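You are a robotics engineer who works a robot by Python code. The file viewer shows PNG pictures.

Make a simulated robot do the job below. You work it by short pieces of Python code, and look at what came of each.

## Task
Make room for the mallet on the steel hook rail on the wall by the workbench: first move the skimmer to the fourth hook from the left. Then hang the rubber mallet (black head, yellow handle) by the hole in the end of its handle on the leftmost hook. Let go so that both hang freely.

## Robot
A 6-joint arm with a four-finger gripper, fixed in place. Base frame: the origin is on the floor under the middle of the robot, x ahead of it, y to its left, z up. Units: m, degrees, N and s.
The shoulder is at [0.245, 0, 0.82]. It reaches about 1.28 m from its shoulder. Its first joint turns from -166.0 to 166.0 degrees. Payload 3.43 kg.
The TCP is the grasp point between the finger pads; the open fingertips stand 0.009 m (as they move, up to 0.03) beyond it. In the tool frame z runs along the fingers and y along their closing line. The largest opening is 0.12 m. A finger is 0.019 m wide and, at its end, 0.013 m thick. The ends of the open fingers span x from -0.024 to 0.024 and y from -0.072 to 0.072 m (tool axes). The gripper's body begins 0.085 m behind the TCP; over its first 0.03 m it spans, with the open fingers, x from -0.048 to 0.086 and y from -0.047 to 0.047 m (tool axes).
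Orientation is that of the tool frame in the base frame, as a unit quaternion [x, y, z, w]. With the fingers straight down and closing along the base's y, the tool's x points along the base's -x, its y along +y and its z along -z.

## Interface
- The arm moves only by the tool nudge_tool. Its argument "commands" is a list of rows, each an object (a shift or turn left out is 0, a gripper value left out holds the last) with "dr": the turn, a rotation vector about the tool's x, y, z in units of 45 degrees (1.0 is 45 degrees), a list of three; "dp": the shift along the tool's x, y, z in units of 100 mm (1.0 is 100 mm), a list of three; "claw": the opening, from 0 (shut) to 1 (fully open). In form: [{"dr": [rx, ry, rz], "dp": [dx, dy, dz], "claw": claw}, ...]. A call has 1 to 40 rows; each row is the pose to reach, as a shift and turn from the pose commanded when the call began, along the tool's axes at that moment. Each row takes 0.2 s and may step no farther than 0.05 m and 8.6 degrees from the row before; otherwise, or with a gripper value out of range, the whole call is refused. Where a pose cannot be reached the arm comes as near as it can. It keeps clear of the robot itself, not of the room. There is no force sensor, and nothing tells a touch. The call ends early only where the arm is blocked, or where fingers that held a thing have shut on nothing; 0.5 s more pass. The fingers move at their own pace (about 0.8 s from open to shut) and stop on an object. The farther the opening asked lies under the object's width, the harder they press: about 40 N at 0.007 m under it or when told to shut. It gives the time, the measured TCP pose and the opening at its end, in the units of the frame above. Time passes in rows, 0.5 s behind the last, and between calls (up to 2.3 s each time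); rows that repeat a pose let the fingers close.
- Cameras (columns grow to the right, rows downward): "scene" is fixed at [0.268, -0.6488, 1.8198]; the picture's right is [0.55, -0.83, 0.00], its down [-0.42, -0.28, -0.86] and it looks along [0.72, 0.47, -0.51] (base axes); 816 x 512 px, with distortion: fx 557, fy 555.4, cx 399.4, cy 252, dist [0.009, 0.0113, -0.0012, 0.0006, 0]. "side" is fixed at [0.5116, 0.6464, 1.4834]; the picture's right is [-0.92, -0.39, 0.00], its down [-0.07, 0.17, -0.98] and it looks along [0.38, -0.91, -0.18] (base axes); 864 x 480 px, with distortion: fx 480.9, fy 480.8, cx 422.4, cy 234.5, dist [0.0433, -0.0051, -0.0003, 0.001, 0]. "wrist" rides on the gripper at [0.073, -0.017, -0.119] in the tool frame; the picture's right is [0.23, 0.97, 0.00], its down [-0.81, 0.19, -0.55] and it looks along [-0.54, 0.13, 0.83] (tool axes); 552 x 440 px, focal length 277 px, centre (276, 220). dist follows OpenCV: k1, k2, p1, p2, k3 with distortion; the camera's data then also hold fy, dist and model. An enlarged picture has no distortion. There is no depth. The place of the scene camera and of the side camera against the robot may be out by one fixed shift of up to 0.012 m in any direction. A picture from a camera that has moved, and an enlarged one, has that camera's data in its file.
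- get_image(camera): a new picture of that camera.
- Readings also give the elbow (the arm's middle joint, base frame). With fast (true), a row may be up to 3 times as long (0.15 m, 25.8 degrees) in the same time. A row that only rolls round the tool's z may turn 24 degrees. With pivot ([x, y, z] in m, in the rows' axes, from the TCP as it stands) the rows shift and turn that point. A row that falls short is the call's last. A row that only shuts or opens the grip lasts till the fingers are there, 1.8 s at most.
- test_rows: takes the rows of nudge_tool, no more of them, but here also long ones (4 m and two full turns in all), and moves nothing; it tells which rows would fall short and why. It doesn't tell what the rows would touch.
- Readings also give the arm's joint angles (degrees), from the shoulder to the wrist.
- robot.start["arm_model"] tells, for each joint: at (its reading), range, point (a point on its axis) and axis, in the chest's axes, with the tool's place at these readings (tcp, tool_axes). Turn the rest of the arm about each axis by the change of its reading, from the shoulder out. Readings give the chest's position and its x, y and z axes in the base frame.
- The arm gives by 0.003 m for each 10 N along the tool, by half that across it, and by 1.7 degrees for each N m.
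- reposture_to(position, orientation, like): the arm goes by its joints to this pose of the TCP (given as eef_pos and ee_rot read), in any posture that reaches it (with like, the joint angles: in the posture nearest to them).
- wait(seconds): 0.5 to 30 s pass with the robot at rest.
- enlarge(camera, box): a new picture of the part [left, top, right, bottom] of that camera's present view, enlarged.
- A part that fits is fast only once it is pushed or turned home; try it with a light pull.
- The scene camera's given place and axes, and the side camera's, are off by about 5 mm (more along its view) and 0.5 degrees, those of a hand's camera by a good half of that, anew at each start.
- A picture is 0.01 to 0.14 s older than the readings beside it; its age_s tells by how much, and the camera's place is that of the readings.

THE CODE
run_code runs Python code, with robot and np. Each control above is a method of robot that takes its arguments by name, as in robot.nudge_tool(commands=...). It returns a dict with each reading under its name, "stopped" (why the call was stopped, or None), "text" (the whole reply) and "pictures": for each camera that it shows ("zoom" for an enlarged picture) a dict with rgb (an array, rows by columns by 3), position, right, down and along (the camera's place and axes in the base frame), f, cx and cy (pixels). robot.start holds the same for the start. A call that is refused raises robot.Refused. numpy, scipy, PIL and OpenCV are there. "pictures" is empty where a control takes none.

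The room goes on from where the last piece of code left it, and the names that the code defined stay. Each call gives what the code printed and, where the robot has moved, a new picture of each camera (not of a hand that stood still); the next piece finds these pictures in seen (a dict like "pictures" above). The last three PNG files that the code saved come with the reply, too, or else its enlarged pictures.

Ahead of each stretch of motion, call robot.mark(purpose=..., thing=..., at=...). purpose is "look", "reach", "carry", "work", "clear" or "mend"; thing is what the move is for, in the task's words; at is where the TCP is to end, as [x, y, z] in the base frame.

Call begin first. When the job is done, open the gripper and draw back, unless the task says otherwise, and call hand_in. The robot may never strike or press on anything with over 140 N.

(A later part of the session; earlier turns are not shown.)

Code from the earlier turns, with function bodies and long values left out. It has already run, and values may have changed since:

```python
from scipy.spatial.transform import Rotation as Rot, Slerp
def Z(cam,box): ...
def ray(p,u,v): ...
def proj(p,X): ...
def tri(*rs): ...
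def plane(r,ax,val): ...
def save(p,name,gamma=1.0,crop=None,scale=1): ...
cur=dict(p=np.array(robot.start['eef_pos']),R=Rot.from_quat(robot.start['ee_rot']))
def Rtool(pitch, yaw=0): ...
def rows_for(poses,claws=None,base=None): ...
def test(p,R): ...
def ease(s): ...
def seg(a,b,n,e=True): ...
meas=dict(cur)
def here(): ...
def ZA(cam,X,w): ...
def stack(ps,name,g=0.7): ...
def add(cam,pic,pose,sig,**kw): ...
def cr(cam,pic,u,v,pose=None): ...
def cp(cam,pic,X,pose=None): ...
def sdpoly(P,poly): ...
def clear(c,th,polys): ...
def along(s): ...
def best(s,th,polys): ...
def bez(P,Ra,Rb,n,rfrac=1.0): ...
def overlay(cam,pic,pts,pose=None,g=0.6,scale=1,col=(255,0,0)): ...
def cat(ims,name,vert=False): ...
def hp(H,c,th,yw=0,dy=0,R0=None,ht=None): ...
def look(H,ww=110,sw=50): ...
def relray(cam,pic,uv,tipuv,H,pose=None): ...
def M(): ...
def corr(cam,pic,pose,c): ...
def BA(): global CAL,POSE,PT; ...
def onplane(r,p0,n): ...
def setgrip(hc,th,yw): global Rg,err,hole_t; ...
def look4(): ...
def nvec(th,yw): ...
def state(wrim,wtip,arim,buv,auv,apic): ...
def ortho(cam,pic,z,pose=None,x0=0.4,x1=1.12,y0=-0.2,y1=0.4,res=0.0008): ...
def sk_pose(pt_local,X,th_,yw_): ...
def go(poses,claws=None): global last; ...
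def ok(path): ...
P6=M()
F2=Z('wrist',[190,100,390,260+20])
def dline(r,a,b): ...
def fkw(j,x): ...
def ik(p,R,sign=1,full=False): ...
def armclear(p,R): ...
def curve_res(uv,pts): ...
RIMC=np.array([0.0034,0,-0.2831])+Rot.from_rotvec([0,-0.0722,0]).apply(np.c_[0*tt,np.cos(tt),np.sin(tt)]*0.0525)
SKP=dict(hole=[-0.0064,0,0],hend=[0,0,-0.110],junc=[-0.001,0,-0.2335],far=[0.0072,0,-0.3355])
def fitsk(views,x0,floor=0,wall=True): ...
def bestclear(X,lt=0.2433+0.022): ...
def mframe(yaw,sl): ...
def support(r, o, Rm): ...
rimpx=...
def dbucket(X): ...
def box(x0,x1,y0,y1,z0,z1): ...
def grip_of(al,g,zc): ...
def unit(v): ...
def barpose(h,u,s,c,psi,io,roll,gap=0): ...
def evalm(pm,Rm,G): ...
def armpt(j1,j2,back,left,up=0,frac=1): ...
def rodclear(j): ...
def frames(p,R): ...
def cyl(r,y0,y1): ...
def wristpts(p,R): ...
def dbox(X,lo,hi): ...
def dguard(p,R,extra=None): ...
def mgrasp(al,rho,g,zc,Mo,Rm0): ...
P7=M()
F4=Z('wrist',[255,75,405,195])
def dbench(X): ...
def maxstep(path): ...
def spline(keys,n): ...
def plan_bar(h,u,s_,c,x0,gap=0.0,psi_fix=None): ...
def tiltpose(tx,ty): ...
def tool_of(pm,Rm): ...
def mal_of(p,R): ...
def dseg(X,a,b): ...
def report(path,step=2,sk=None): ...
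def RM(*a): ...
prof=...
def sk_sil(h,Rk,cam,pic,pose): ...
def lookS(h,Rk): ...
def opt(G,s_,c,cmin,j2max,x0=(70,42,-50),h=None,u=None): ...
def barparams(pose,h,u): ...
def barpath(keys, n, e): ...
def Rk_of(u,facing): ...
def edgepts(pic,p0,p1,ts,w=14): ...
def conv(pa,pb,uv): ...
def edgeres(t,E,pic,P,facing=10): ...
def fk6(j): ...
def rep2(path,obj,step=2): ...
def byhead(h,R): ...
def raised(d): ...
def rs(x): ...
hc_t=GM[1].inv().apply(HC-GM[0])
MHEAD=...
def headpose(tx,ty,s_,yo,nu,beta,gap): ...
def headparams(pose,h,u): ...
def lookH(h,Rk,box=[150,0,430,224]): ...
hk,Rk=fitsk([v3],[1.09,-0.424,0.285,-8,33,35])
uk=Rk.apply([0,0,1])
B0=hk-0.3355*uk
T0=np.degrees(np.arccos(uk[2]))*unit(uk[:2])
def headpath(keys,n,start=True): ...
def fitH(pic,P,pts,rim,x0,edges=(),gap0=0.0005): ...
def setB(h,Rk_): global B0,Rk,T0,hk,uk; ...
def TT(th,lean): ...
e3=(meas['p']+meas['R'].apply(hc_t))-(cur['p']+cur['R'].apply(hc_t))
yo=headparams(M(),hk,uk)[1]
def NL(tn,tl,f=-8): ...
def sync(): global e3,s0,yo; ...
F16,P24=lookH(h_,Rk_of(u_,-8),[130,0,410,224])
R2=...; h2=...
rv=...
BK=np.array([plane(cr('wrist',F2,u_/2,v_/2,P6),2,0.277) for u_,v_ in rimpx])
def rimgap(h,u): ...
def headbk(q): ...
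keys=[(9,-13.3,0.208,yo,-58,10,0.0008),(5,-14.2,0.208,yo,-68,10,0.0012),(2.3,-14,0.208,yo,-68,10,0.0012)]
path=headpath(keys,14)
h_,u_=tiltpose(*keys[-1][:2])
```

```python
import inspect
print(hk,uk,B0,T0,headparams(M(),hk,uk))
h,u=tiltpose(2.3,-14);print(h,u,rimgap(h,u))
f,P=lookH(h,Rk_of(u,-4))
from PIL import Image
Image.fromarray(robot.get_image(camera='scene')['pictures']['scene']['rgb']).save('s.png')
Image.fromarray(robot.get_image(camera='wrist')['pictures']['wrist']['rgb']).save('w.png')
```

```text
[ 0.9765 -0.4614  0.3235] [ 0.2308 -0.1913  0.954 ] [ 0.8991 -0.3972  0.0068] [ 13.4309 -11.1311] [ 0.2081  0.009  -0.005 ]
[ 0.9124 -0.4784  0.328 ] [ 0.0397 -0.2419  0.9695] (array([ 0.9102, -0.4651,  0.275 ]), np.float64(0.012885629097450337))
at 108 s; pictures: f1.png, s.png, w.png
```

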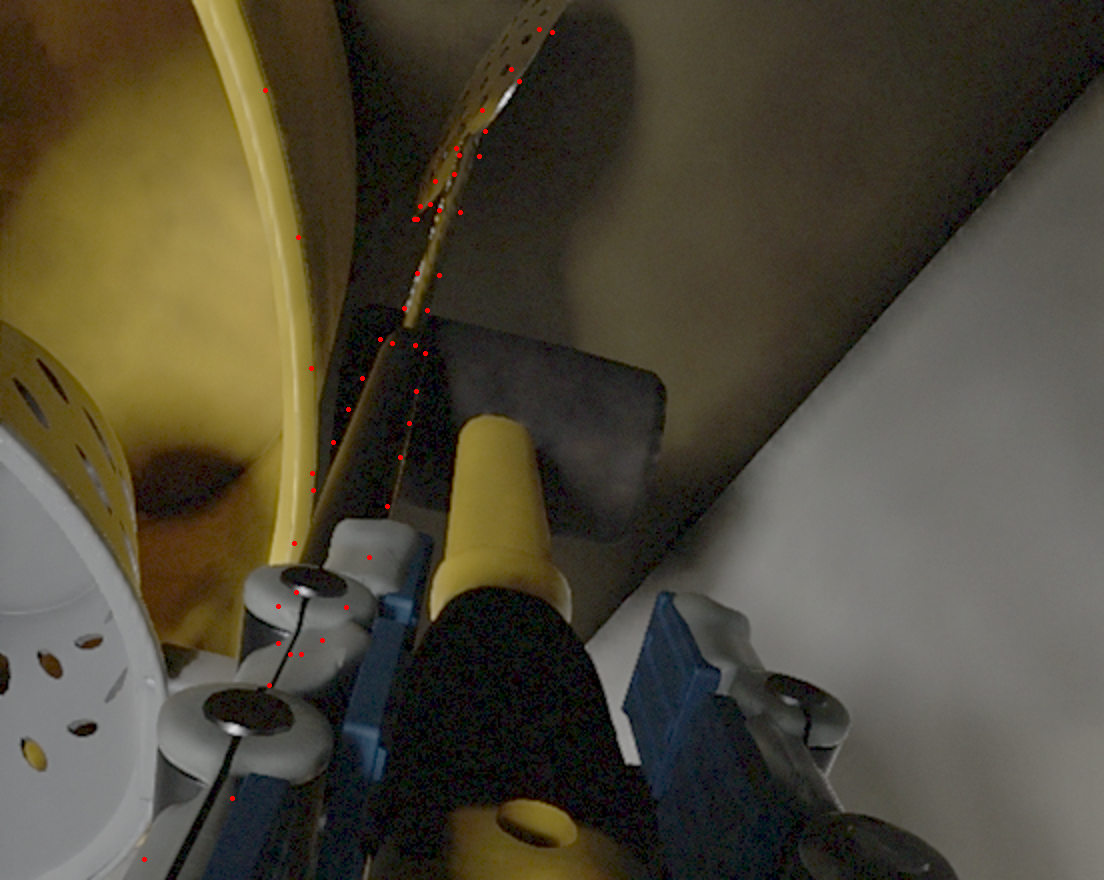

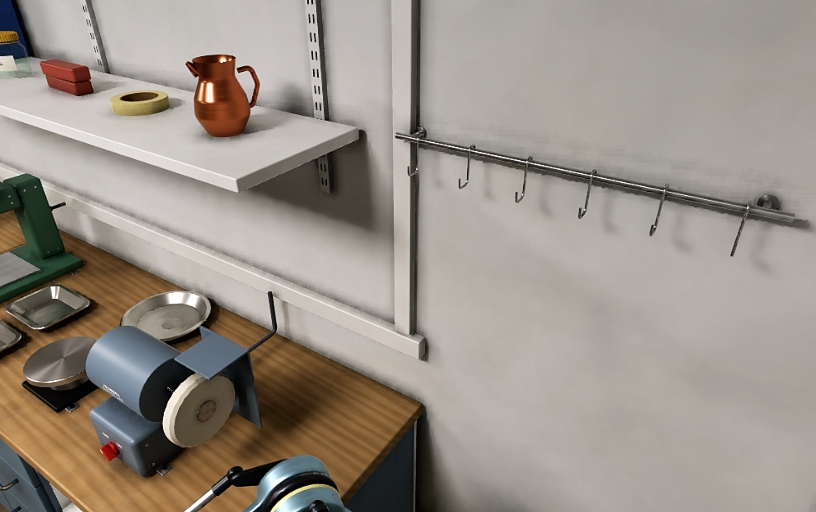

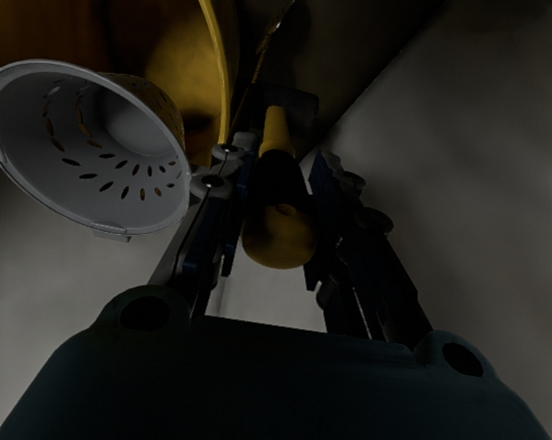

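```python
from scipy.optimize import brentq
hk,uk=tiltpose(2.3,-14);Rk=Rk_of(uk,-4)
print(headparams(M(),hk,uk))
for ty in [-14,-13,-12,-11,-10,-9,-8,-7.5,-7,-6,-5]:
    tx=brentq(lambda tx:rimgap(*tiltpose(tx,ty))[1]-0.0095,-10,10)
    X=rimgap(*tiltpose(tx,ty))[0]
    print(ty,round(tx,2),X,[ (nu,[int(round(1000*headbk(headpose(tx,ty,0.208,yo_,nu,10,0.0012)))) for yo_ in (-0.028,-0.032,-0.036)]) for nu in (-68,-60,-52,-45)])
```

```text
[ 0.206  -0.0317  0.0006]
-14 1.5 [ 0.9064 -0.4651  0.275 ] [(-68, [-4, 0, 4]), (-60, [0, 4, 8]), (-52, [2, 6, 10]), (-45, [3, 7, 11])]
-13 0.93 [ 0.9036 -0.4601  0.275 ] [(-68, [-4, 0, 4]), (-60, [0, 4, 8]), (-52, [2, 6, 10]), (-45, [3, 7, 11])]
-12 0.37 [ 0.9009 -0.4552  0.275 ] [(-68, [-5, -1, 3]), (-60, [-1, 3, 7]), (-52, [2, 6, 9]), (-45, [3, 7, 11])]
-11 -0.2 [ 0.8981 -0.4503  0.275 ] [(-68, [-6, -2, 2]), (-60, [-1, 3, 7]), (-52, [1, 5, 9]), (-45, [3, 7, 11])]
-10 -0.78 [ 0.8953 -0.4454  0.275 ] [(-68, [-6, -2, 2]), (-60, [-1, 3, 7]), (-52, [1, 5, 9]), (-45, [3, 7, 11])]
-9 -1.47 [ 0.892  -0.4405  0.275 ] [(-68, [-7, -3, 1]), (-60, [-2, 2, 6]), (-52, [1, 5, 9]), (-45, [2, 6, 10])]
-8 -2.16 [ 0.8887 -0.4357  0.275 ] [(-68, [-8, -4, 0]), (-60, [-2, 2, 6]), (-52, [1, 5, 9]), (-45, [2, 6, 10])]
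-7.5 -2.51 [ 0.887  -0.4332  0.275 ] [(-68, [-9, -5, -1]), (-60, [-3, 1, 5]), (-52, [0, 4, 8]), (-45, [2, 6, 10])]
-7 -2.85 [ 0.8854 -0.4308  0.275 ] [(-68, [-9, -5, -1]), (-60, [-3, 1, 5]), (-52, [0, 4, 8]), (-45, [2, 6, 10])]
-6 -3.54 [ 0.8821 -0.426   0.275 ] [(-68, [-10, -6, -2]), (-60, [-3, 1, 5]), (-52, [0, 4, 8]), (-45, [2, 6, 10])]
-5 -4.25 [ 0.8787 -0.4212  0.275 ] [(-68, [-10, -6, -2]), (-60, [-4, 0, 4]), (-52, [0, 4, 8]), (-45, [2, 6, 10])]
at 108 s; pictures: none, as the robot has not moved
```

```python
sync();print(e3,s0,yo)
keys=[(1.3,-13.6,0.208,-0.0325,-62,10,0.0008),(-0.25,-11,0.208,-0.0325,-57,10,0.0008),(-2.55,-7.5,0.208,-0.0325,-54,10,0.0008)]
path=headpath(keys,20)
report(path,3);print([round(1000*headbk((p+e3,R)),1) for p,R in path]);print(maxstep(path));ok(path)
```

```text
[0.0019 0.0002 0.0003] 0.2060294738096211 -0.031686907566646896
[ 0.9277 -0.4177  0.4444] [ 30.   59.4 148.7  -5.7  81.4  37.6  67. ] arm 106 123 rod 123 bench 91 wall 93 bucket 0 sk 6 81 guard 318
[ 0.9259 -0.4168  0.4454] [ 30.1  59.2 148.9  -5.4  81.2  35.4  66.7] arm 107 123 rod 124 bench 91 wall 93 bucket 0 sk 5 82 guard 317
[ 0.9231 -0.4149  0.4467] [ 30.2  58.8 149.3  -5.   80.9  32.7  66.2] arm 109 123 rod 126 bench 90 wall 94 bucket 0 sk 3 84 guard 316
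[ 0.9194 -0.4109  0.4485] [ 30.2  58.2 149.9  -4.6  80.6  29.9  65.6] arm 111 122 rod 128 bench 88 wall 95 bucket 0 sk 2 87 guard 313
[ 0.9146 -0.4043  0.4505] [ 30.1  57.6 150.7  -4.2  80.4  27.5  64.7] arm 114 119 rod 131 bench 84 wall 98 bucket 0 sk 2 91 guard 308
[ 0.9092 -0.3971  0.4527] [ 29.9  56.9 151.5  -3.9  80.3  25.7  63.8] arm 116 116 rod 134 bench 79 wall 102 bucket 0 sk 1 97 guard 303
[ 0.9045 -0.3908  0.4545] [ 29.7  56.3 152.2  -3.8  80.2  24.7  63. ] arm 118 113 rod 137 bench 75 wall 106 bucket 0 sk 4 102 guard 298
[np.float64(3.1), np.float64(3.1), np.float64(3.2), np.float64(3.3), np.float64(3.4), np.float64(3.5), np.float64(3.5), np.float64(3.6), np.float64(3.6), np.float64(3.7), np.float64(3.9), np.float64(4.1), np.float64(4.3), np.float64(4.4), np.float64(4.4), np.float64(4.4), np.float64(4.3), np.float64(4.1), np.float64(4.0), np.float64(4.1)]
(np.float64(0.0032093984155484446), np.float64(0.9269537370688994))
every row is in reach
at 108 s; pictures: scene, wrist, side
```

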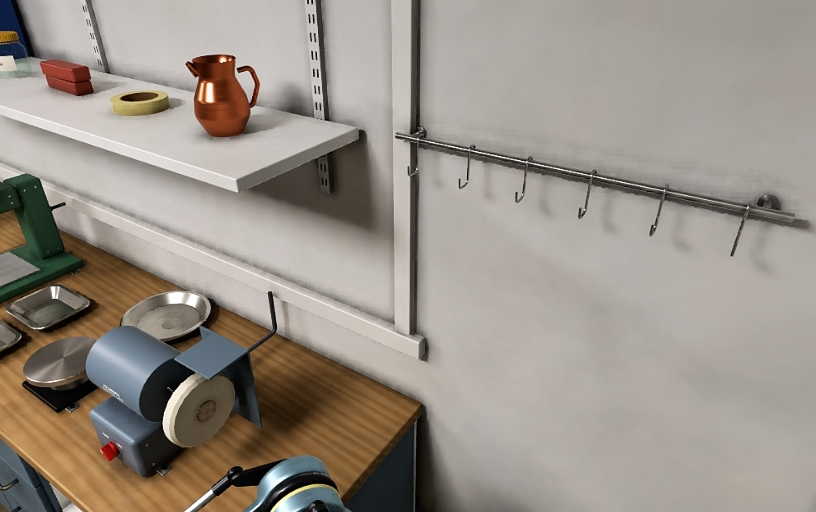

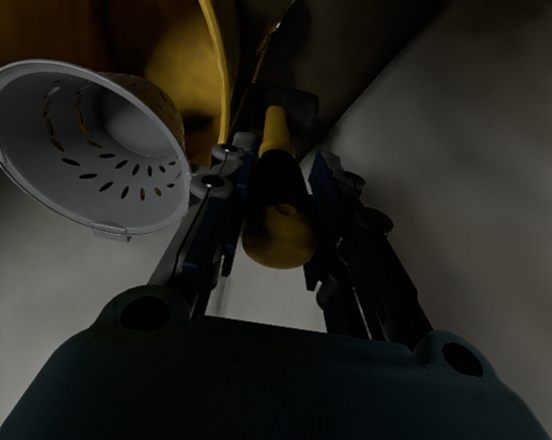

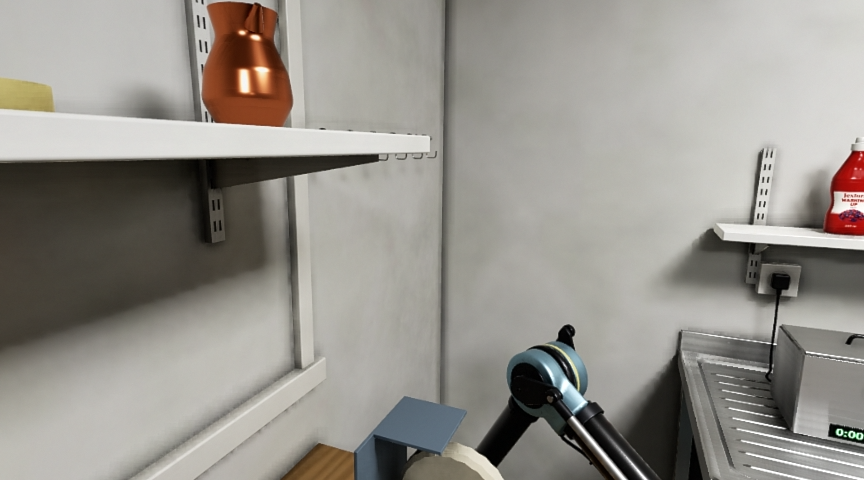

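```python
robot.mark(purpose='mend',thing='skimmer',at=list(map(float,path[-1][0])))
go(path[:12])
h,u=tiltpose(-0.4,-10.7);print(headparams(M(),h,u))
F18,P26=lookH(h,Rk_of(u,-4),[130,0,410,224])
```

```text
stopped None pos [ 0.9191 -0.4099  0.4513] err mm [ 1.2227 -1.0673  2.2079] rot err [ 0.0184 -0.1492 -0.0199] w 0.0324 [30.2, 57.9, 0.0, 150.0, -4.4, 80.4, 29.0]
[ 0.2092 -0.0318  0.0078]
at 111 s; pictures: scene, wrist, side, f1.png
```

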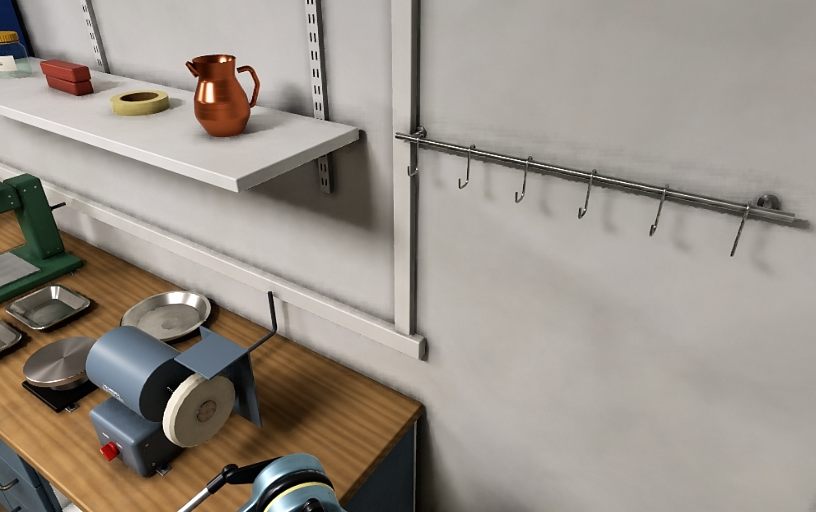

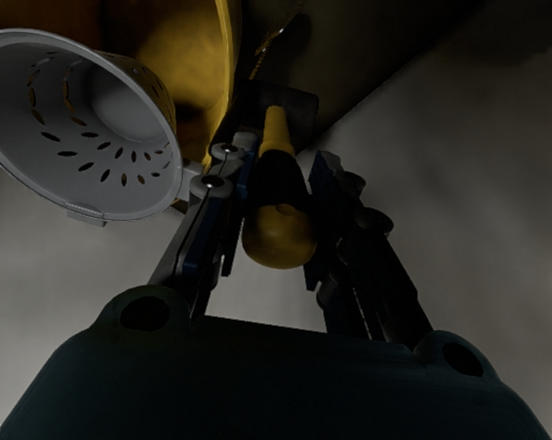

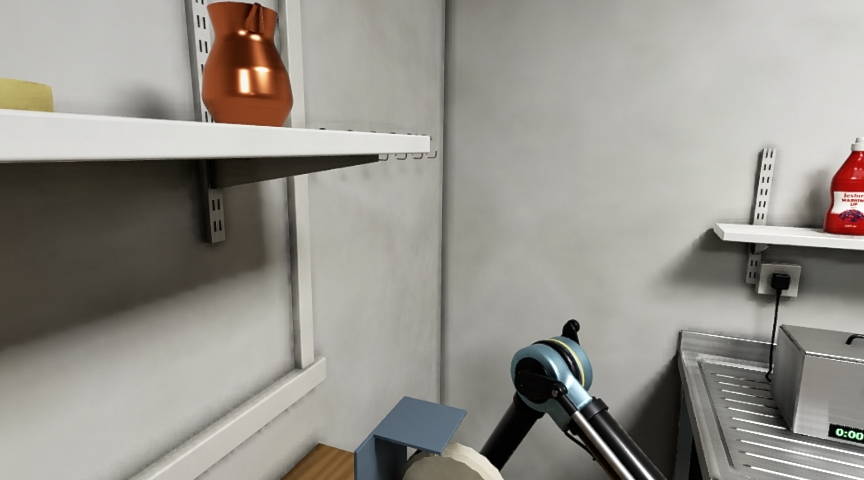

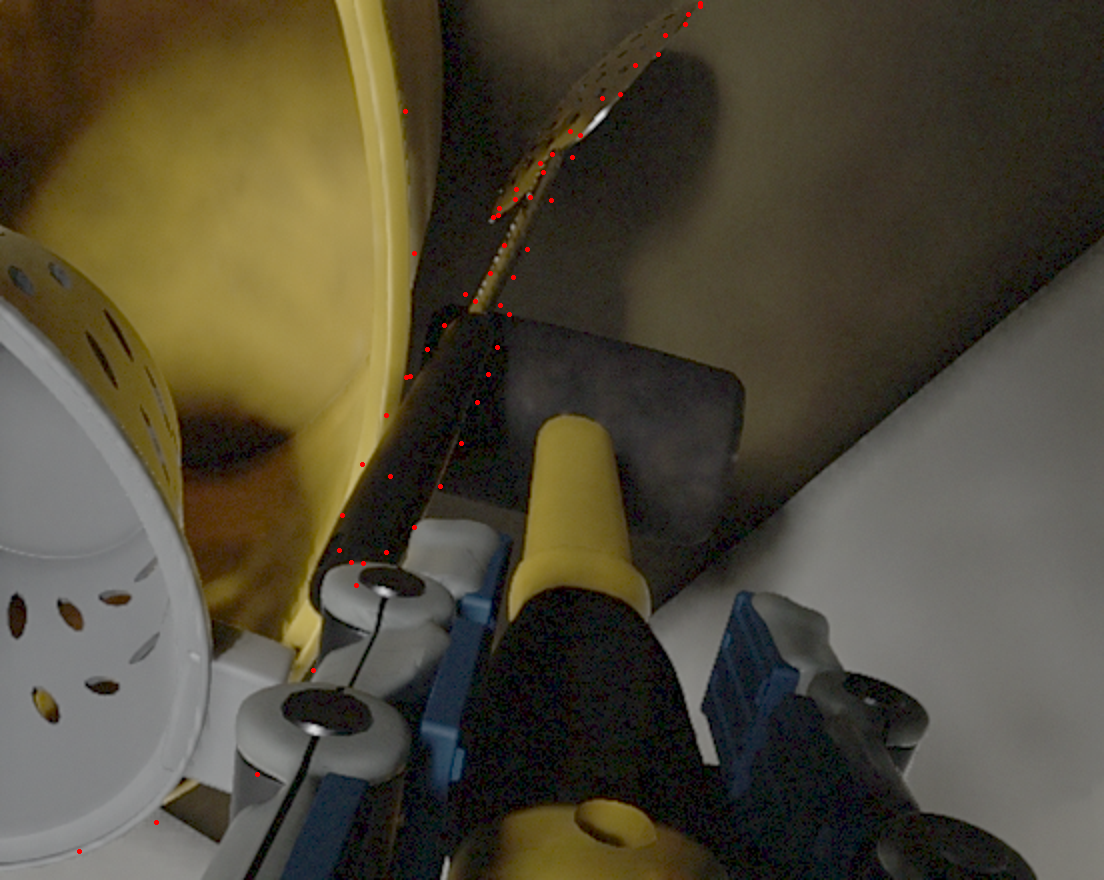

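```python
go(path[12:])
h,u=tiltpose(-2.55,-7.5);print(headparams(M(),h,u))
F19,P27=lookH(h,Rk_of(u,-4),[130,0,410,224])
```

```text
stopped None pos [ 0.9063 -0.3918  0.4557] err mm [ 1.8211 -1.0048  1.2359] rot err [ 0.0071  0.0624 -0.3691] w 0.0324 [29.7, 56.2, 0.0, 151.9, -3.9, 80.4, 25.1]
[ 0.209  -0.0315  0.0012]
at 113 s; pictures: scene, wrist, side, f1.png
```

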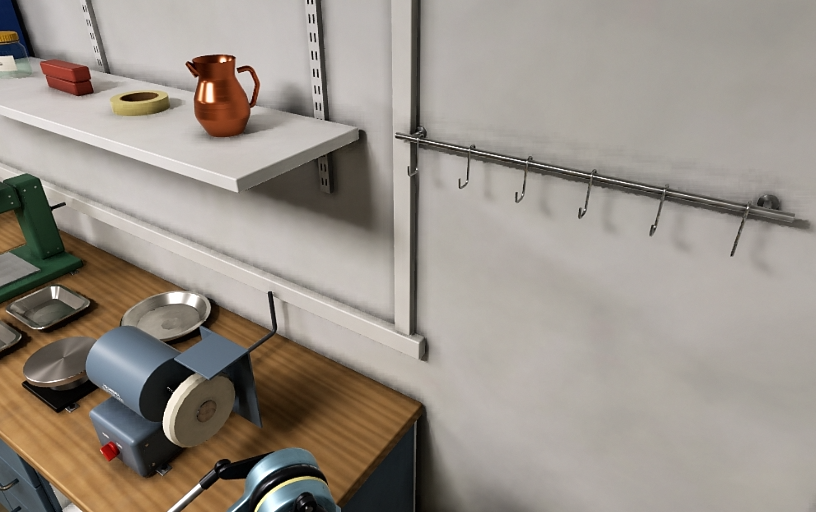

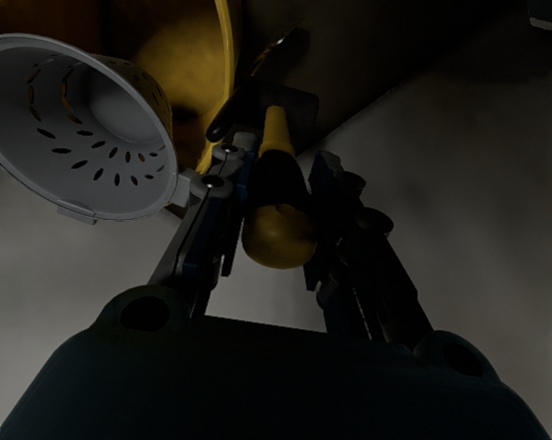

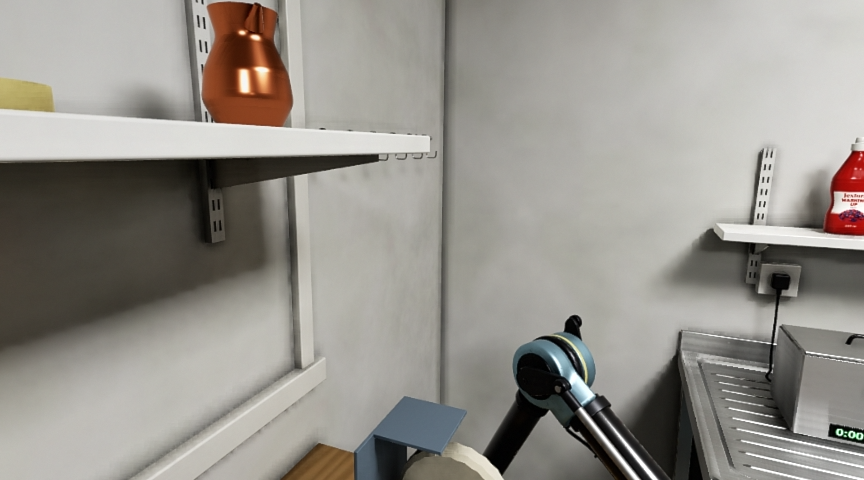

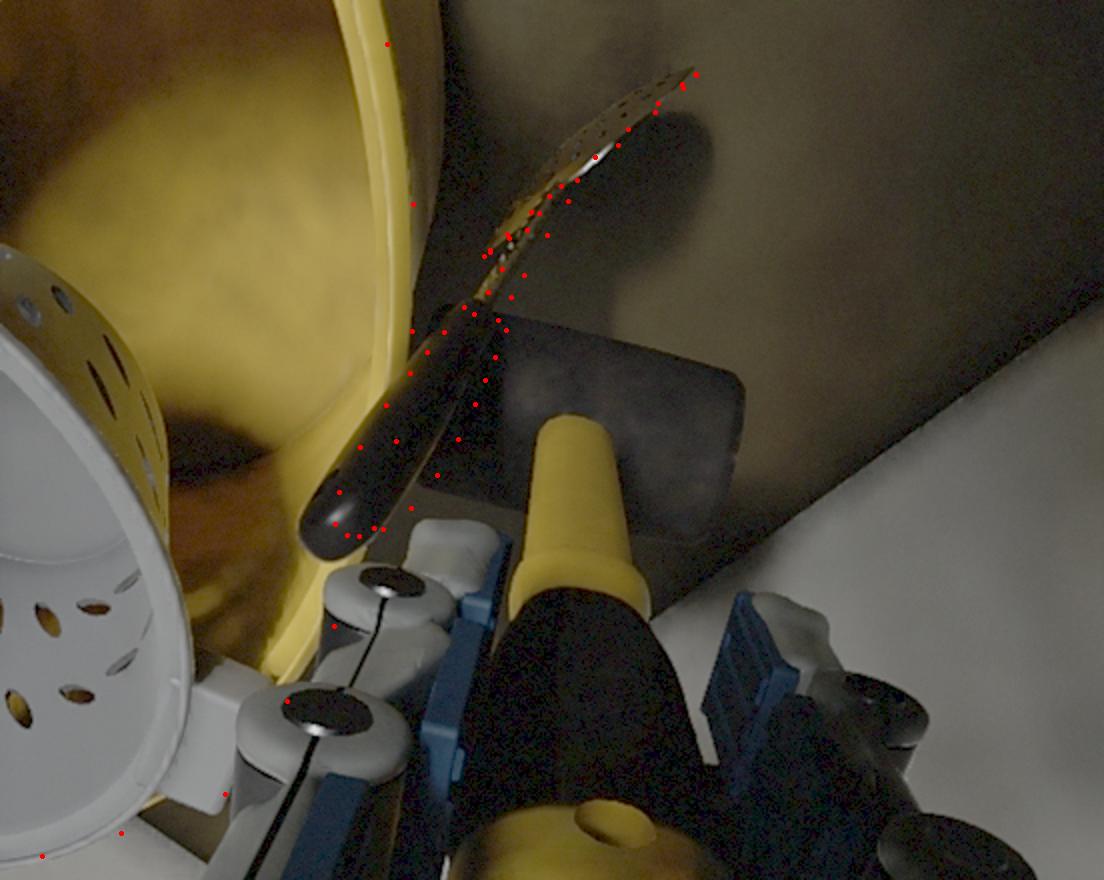

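```python
print(SKP)
def avg(cam,box,n=6):
    ps=[Z(cam,box) for i in range(n)];q=dict(ps[0]);q['rgb']=np.mean([p['rgb'].astype(float) for p in ps],0).astype(np.uint8);return q
G1=avg('wrist',[190,10,330,150])
overlay('wrist',G1,[],P27,g=0.45,scale=2).save('f2.png');print(G1['rgb'].shape)
```

```text
{'hole': [-0.0064, 0, 0], 'hend': [0, 0, -0.11], 'junc': [-0.001, 0, -0.2335], 'far': [0.0072, 0, -0.3355]}
(440, 552, 3)
at 113 s; pictures: f2.png
```

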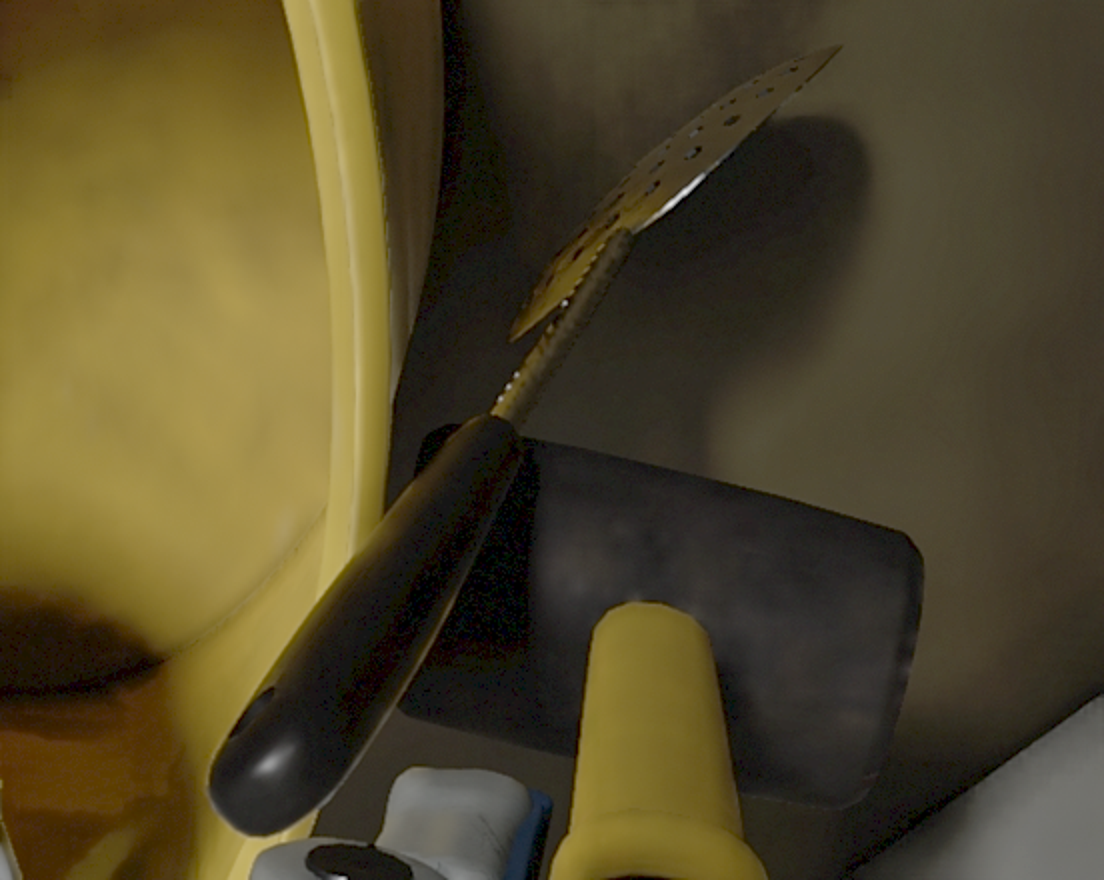

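```python
h,u=tiltpose(-3.2,-7.9);x0=np.r_[h,Rk_of(u,-4).as_euler('ZYZ',degrees=True)]
hN,RN=fitH(G1,P27,{'hole':(252,714),'hend':(497,434),'junc':(621,237)},[(841,46),(800,89),(720,163),(660,216),(511,340),(540,319)],x0)
uN=RN.apply([0,0,1]);print(rimgap(hN,uN))
overlay('wrist',G1,sk_sil(hN,RN,'wrist',G1,P27)+list(BK),P27,g=0.45,scale=2).save('f2.png')
print(prof)
```

```text
[   0.8808   -0.4464    0.3334 -108.073     9.735   105.3496] sd [0.0003 0.0007 0.0013 0.5582 0.1629 0.7498] 
res [ 1.5 -2.9 -3.3  5.7  2.5 -0.1 -0.6 -0.7 -1.5 -1.4 -1.6 -0.5  1.6  0.9] 
top [ 0.88   -0.4488  0.3485] B [ 0.8984 -0.3924  0.0028] T [-3.0201 -9.2547] facing -2.934251810766931 head [ 0.2095 -0.0344  0.0014]
(array([ 0.8839, -0.4368,  0.275 ]), np.float64(0.00489745871951213))
[(0.0153, 0.002, 0.001), (0.011, 0.008, 0.004), (0.0, 0.0119, 0.0068), (-0.02, 0.0127, 0.0085), (-0.04, 0.0124, 0.009), (-0.06, 0.0117, 0.0085), (-0.075, 0.0108, 0.008), (-0.09, 0.0097, 0.0073), (-0.11, 0.008, 0.0065), (-0.111, 0.005, 0.003), (-0.13, 0.005, 0.003), (-0.15, 0.005, 0.003), (-0.19, 0.005, 0.003), (-0.23, 0.005, 0.003)]
at 113 s; pictures: f2.png
```

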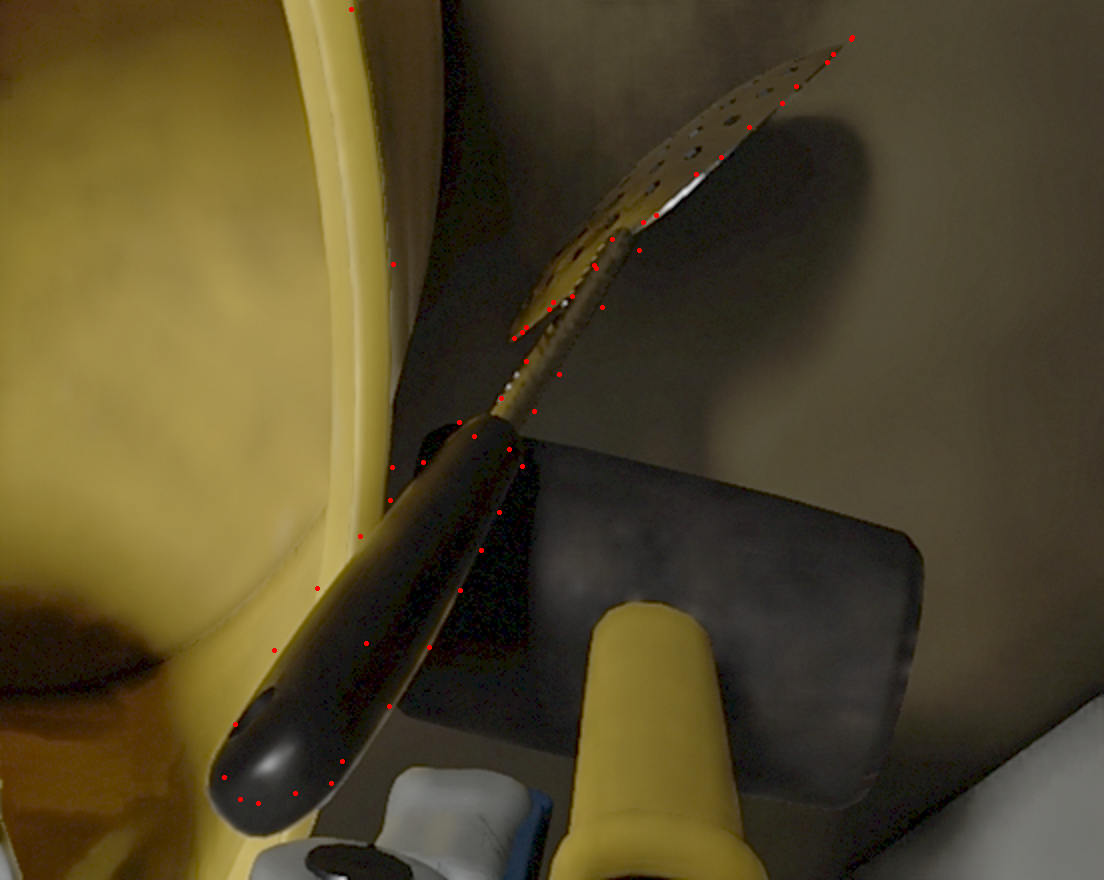

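```python
hk,Rk,uk=hN,RN,uN
p,R=here();a=R.apply([0,1,0]);Nn=unit(np.cross([0,0,1],a));print(Nn,a)
tgt=(p+0.0045*Nn-0.0004*a,R);print(headbk((tgt[0]+e3,R)))
robot.mark(purpose='mend',thing='skimmer',at=list(map(float,tgt[0])))
go(seg(here(),tgt,6))
P28=M();G2=avg('wrist',[190,10,330,150])
overlay('wrist',G2,sk_sil(hN,RN,'wrist',G2,P28)+list(BK),P28,g=0.45,scale=2).save('f2.png')
```

```text
[-0.5878  0.809   0.    ] [0.809  0.5878 0.    ]
0.003579973870944157
stopped None pos [ 0.9035 -0.3877  0.4562] err mm [ 1.9897 -0.3102  1.7359] rot err [ 0.0678  0.1595 -0.4751] w 0.0324 [29.5, 56.0, 0.0, 152.3, -3.9, 80.4, 25.2]
at 114 s; pictures: scene, wrist, side, f2.png
```

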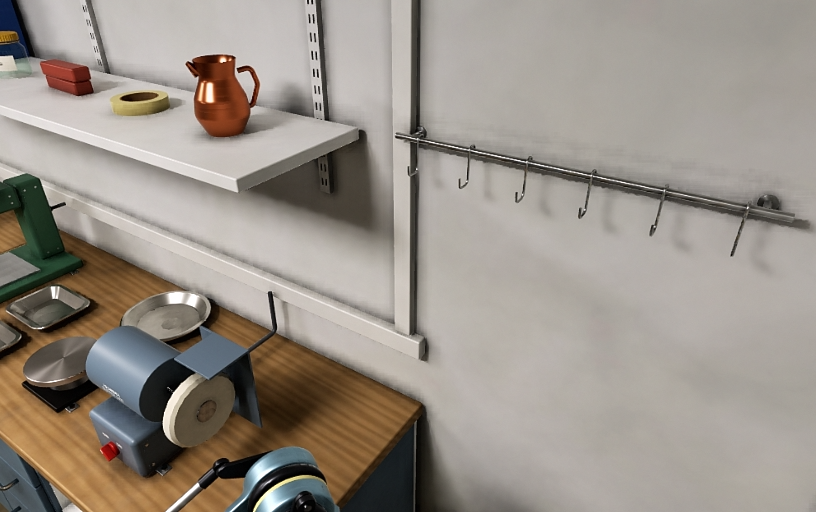

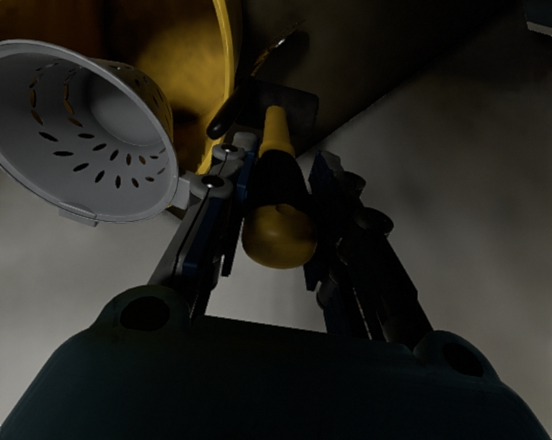

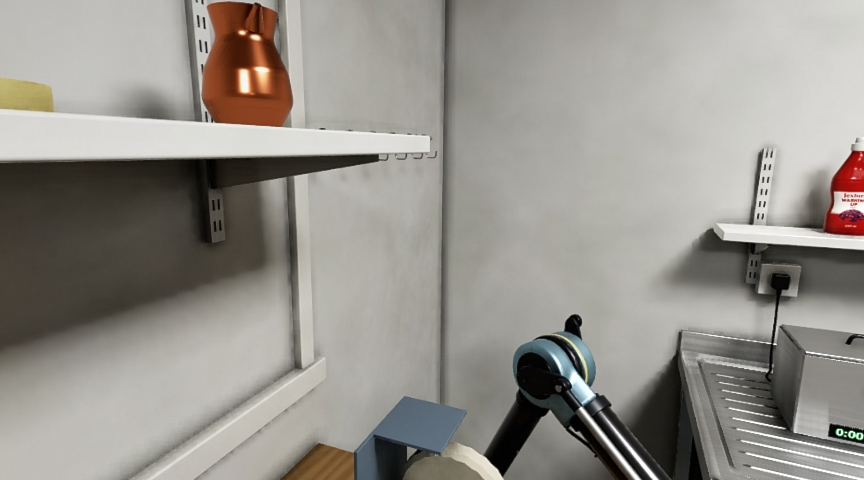

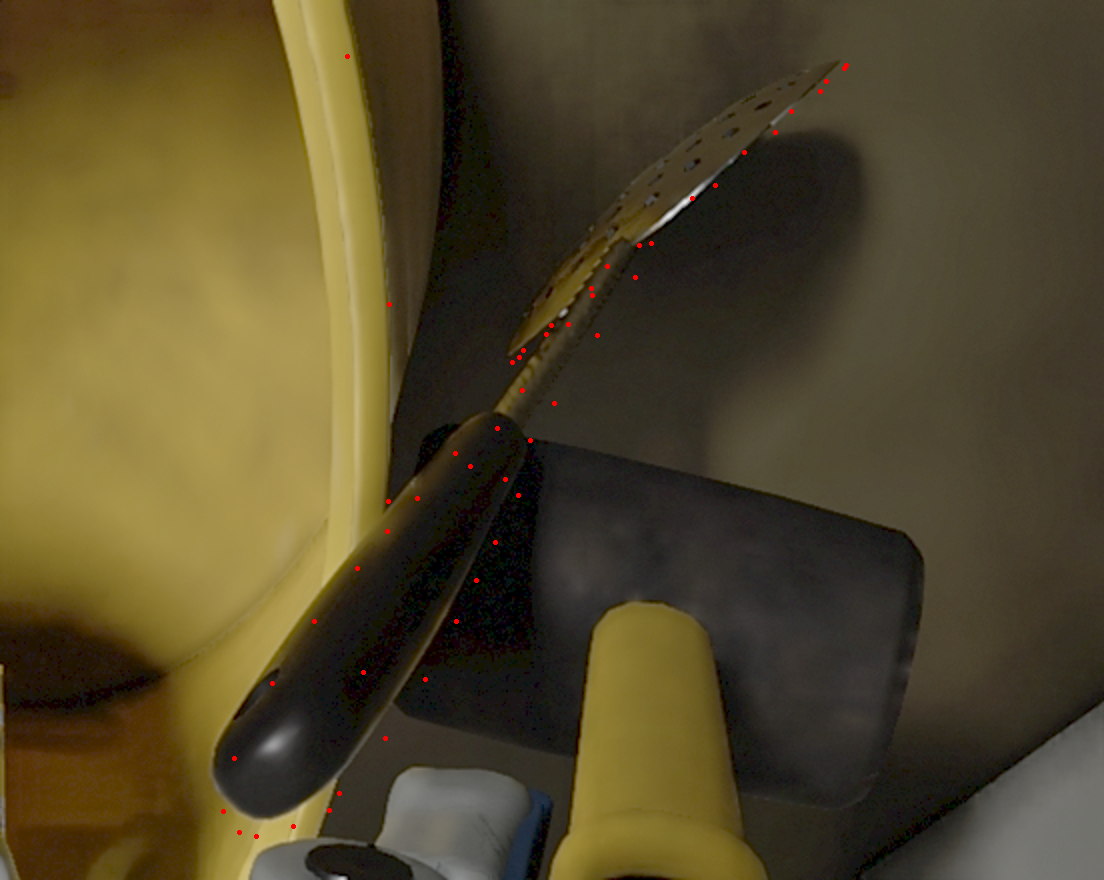

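```python
x0=np.r_[hN,RN.as_euler('ZYZ',degrees=True)]
hN,RN=fitH(G2,P28,{'hole':(256,696),'hend':(501,429),'junc':(621,245)},[(838,61),(800,99),(720,173),(660,226),(508,356),(540,330)],x0)
uN=RN.apply([0,0,1]);print(rimgap(hN,uN));hk,Rk,uk=hN,RN,uN
Xr=hN+RN.apply(RIMC);Fc=Xr[Xr[:,2].argmin()];print('floor contact',Fc,'COM dir',[(hN-s*uN-Fc)[:2] for s in (0.15,0.2)])
p,R=here();tgt=(p-0.005*Nn+0.0004*a,R)
robot.mark(purpose='mend',thing='skimmer',at=list(map(float,tgt[0])))
go(seg(here(),tgt,5))
P29=M();G3=avg('wrist',[190,10,330,150])
overlay('wrist',G3,sk_sil(hN,RN,'wrist',G3,P29)+list(BK),P29,g=0.45,scale=2).save('f2.png')
```

```text
[   0.8767   -0.4406    0.3322 -112.3167    9.5013  109.7352] sd [0.0003 0.0007 0.0013 0.4657 0.168  0.3803] 
res [ 1.4 -2.5 -3.3  6.4  4.2 -0.6  0.8  0.6  1.6  1.4  0.7  0.4  0.7  0.7] 
top [ 0.8758 -0.443   0.3473] B [ 0.8978 -0.3894  0.0013] T [-3.6079 -8.7897] facing -2.8316972655956585 head [ 0.2108 -0.034   0.0012]
(array([ 0.8804, -0.4318,  0.275 ]), np.float64(0.004825473047097861))
floor contact [ 0.9045 -0.3981  0.0011] COM dir [array([-0.0184, -0.0196]), array([-0.0152, -0.012 ])]
stopped None pos [ 0.9057 -0.3916  0.4571] err mm [ 0.9272 -0.4003  2.6359] rot err [ 0.0678  0.1595 -0.4751] w 0.0324 [29.7, 56.2, 0.0, 151.9, -3.9, 80.4, 25.1]
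at 116 s; pictures: scene, wrist, side, f2.png
```

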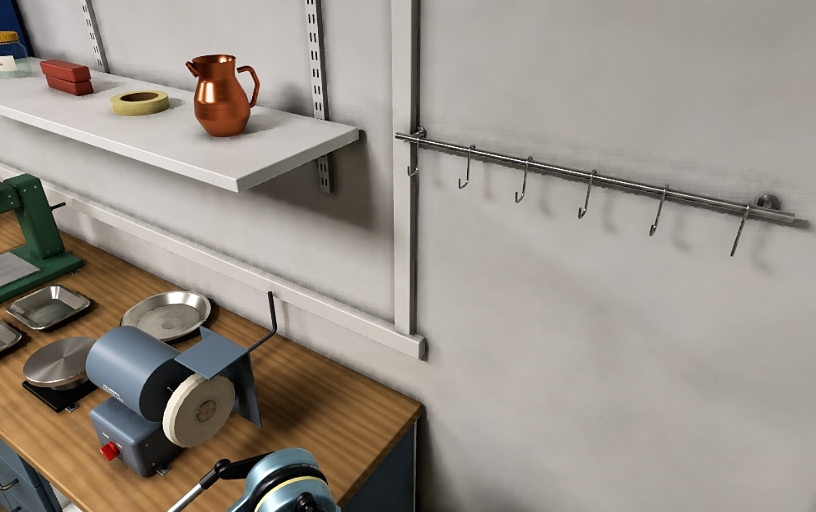

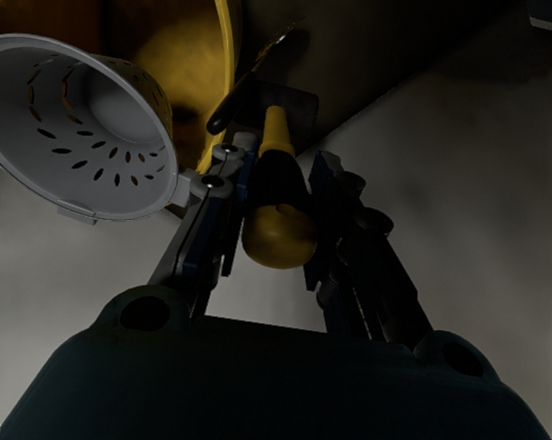

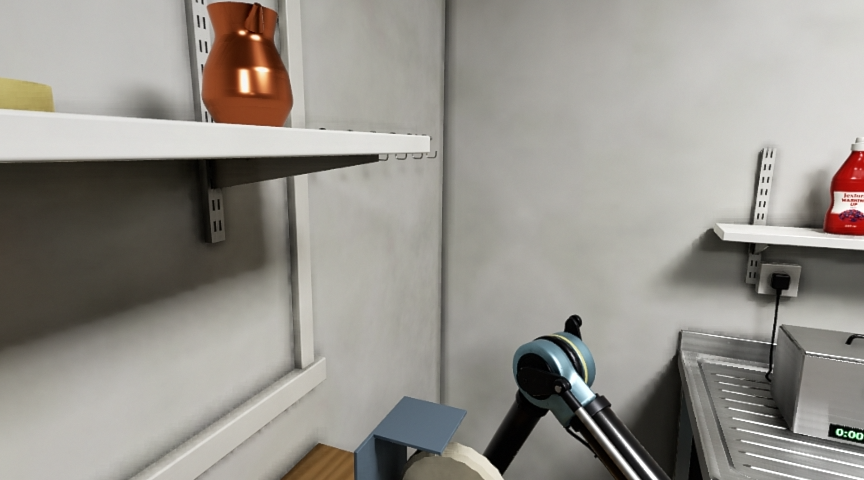

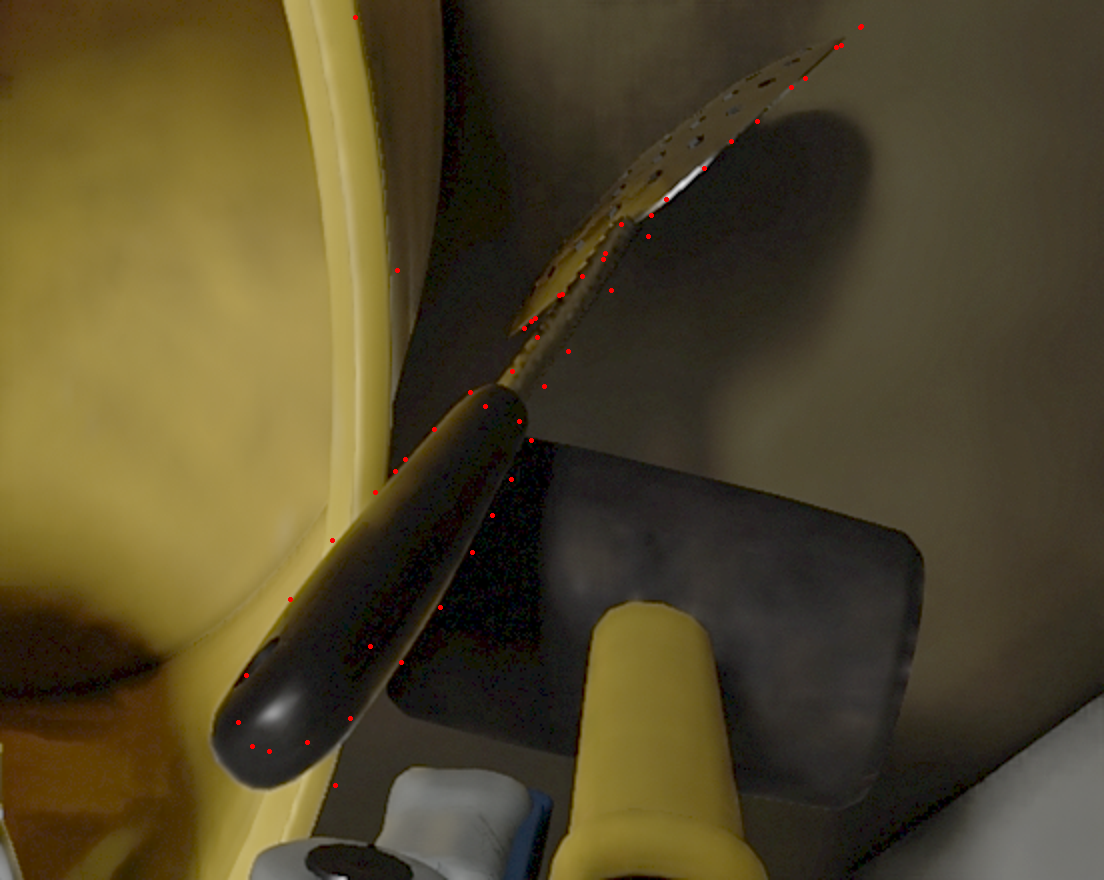

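```python
r=robot.wait(seconds=8);print(r['eef_pos'],r['ee_rot'])
G4=avg('wrist',[190,10,330,150])
import cv2
def shift(A,B,box):
    x0,y0,x1,y1=box
    a=cv2.GaussianBlur((A['rgb'].astype(np.float32).mean(2)/255)**0.5,(0,0),1)[y0:y1,x0:x1];b=cv2.GaussianBlur((B['rgb'].astype(np.float32).mean(2)/255)**0.5,(0,0),1)[y0:y1,x0:x1]
    W=np.eye(2,3,dtype=np.float32);cc,W=cv2.findTransformECC(np.ascontiguousarray(a),np.ascontiguousarray(b),W,cv2.MOTION_TRANSLATION,(3,100,1e-5));return W[:,2]
for b in [(95,300,175,400),(330,10,440,110),(230,130,300,215),(0,300,90,370),(280,290,380,400)]: print(b,shift(G3,G4,b))
overlay('wrist',G4,sk_sil(hN,RN,'wrist',G4,P29)+list(BK),P29,g=0.45,scale=2).save('f2.png')
```

```text
[0.9065, -0.3922, 0.4557] [0.456, 0.886, -0.04, 0.076]
(95, 300, 175, 400) [-1.1793 -1.7565]
(330, 10, 440, 110) [-0.837  -0.9666]
(230, 130, 300, 215) [-0.4887 -1.4826]
(0, 300, 90, 370) [-0.3869 -0.9437]
(280, 290, 380, 400) [ 0.0904 -0.3749]
at 124 s; pictures: scene, wrist, side, f2.png
```

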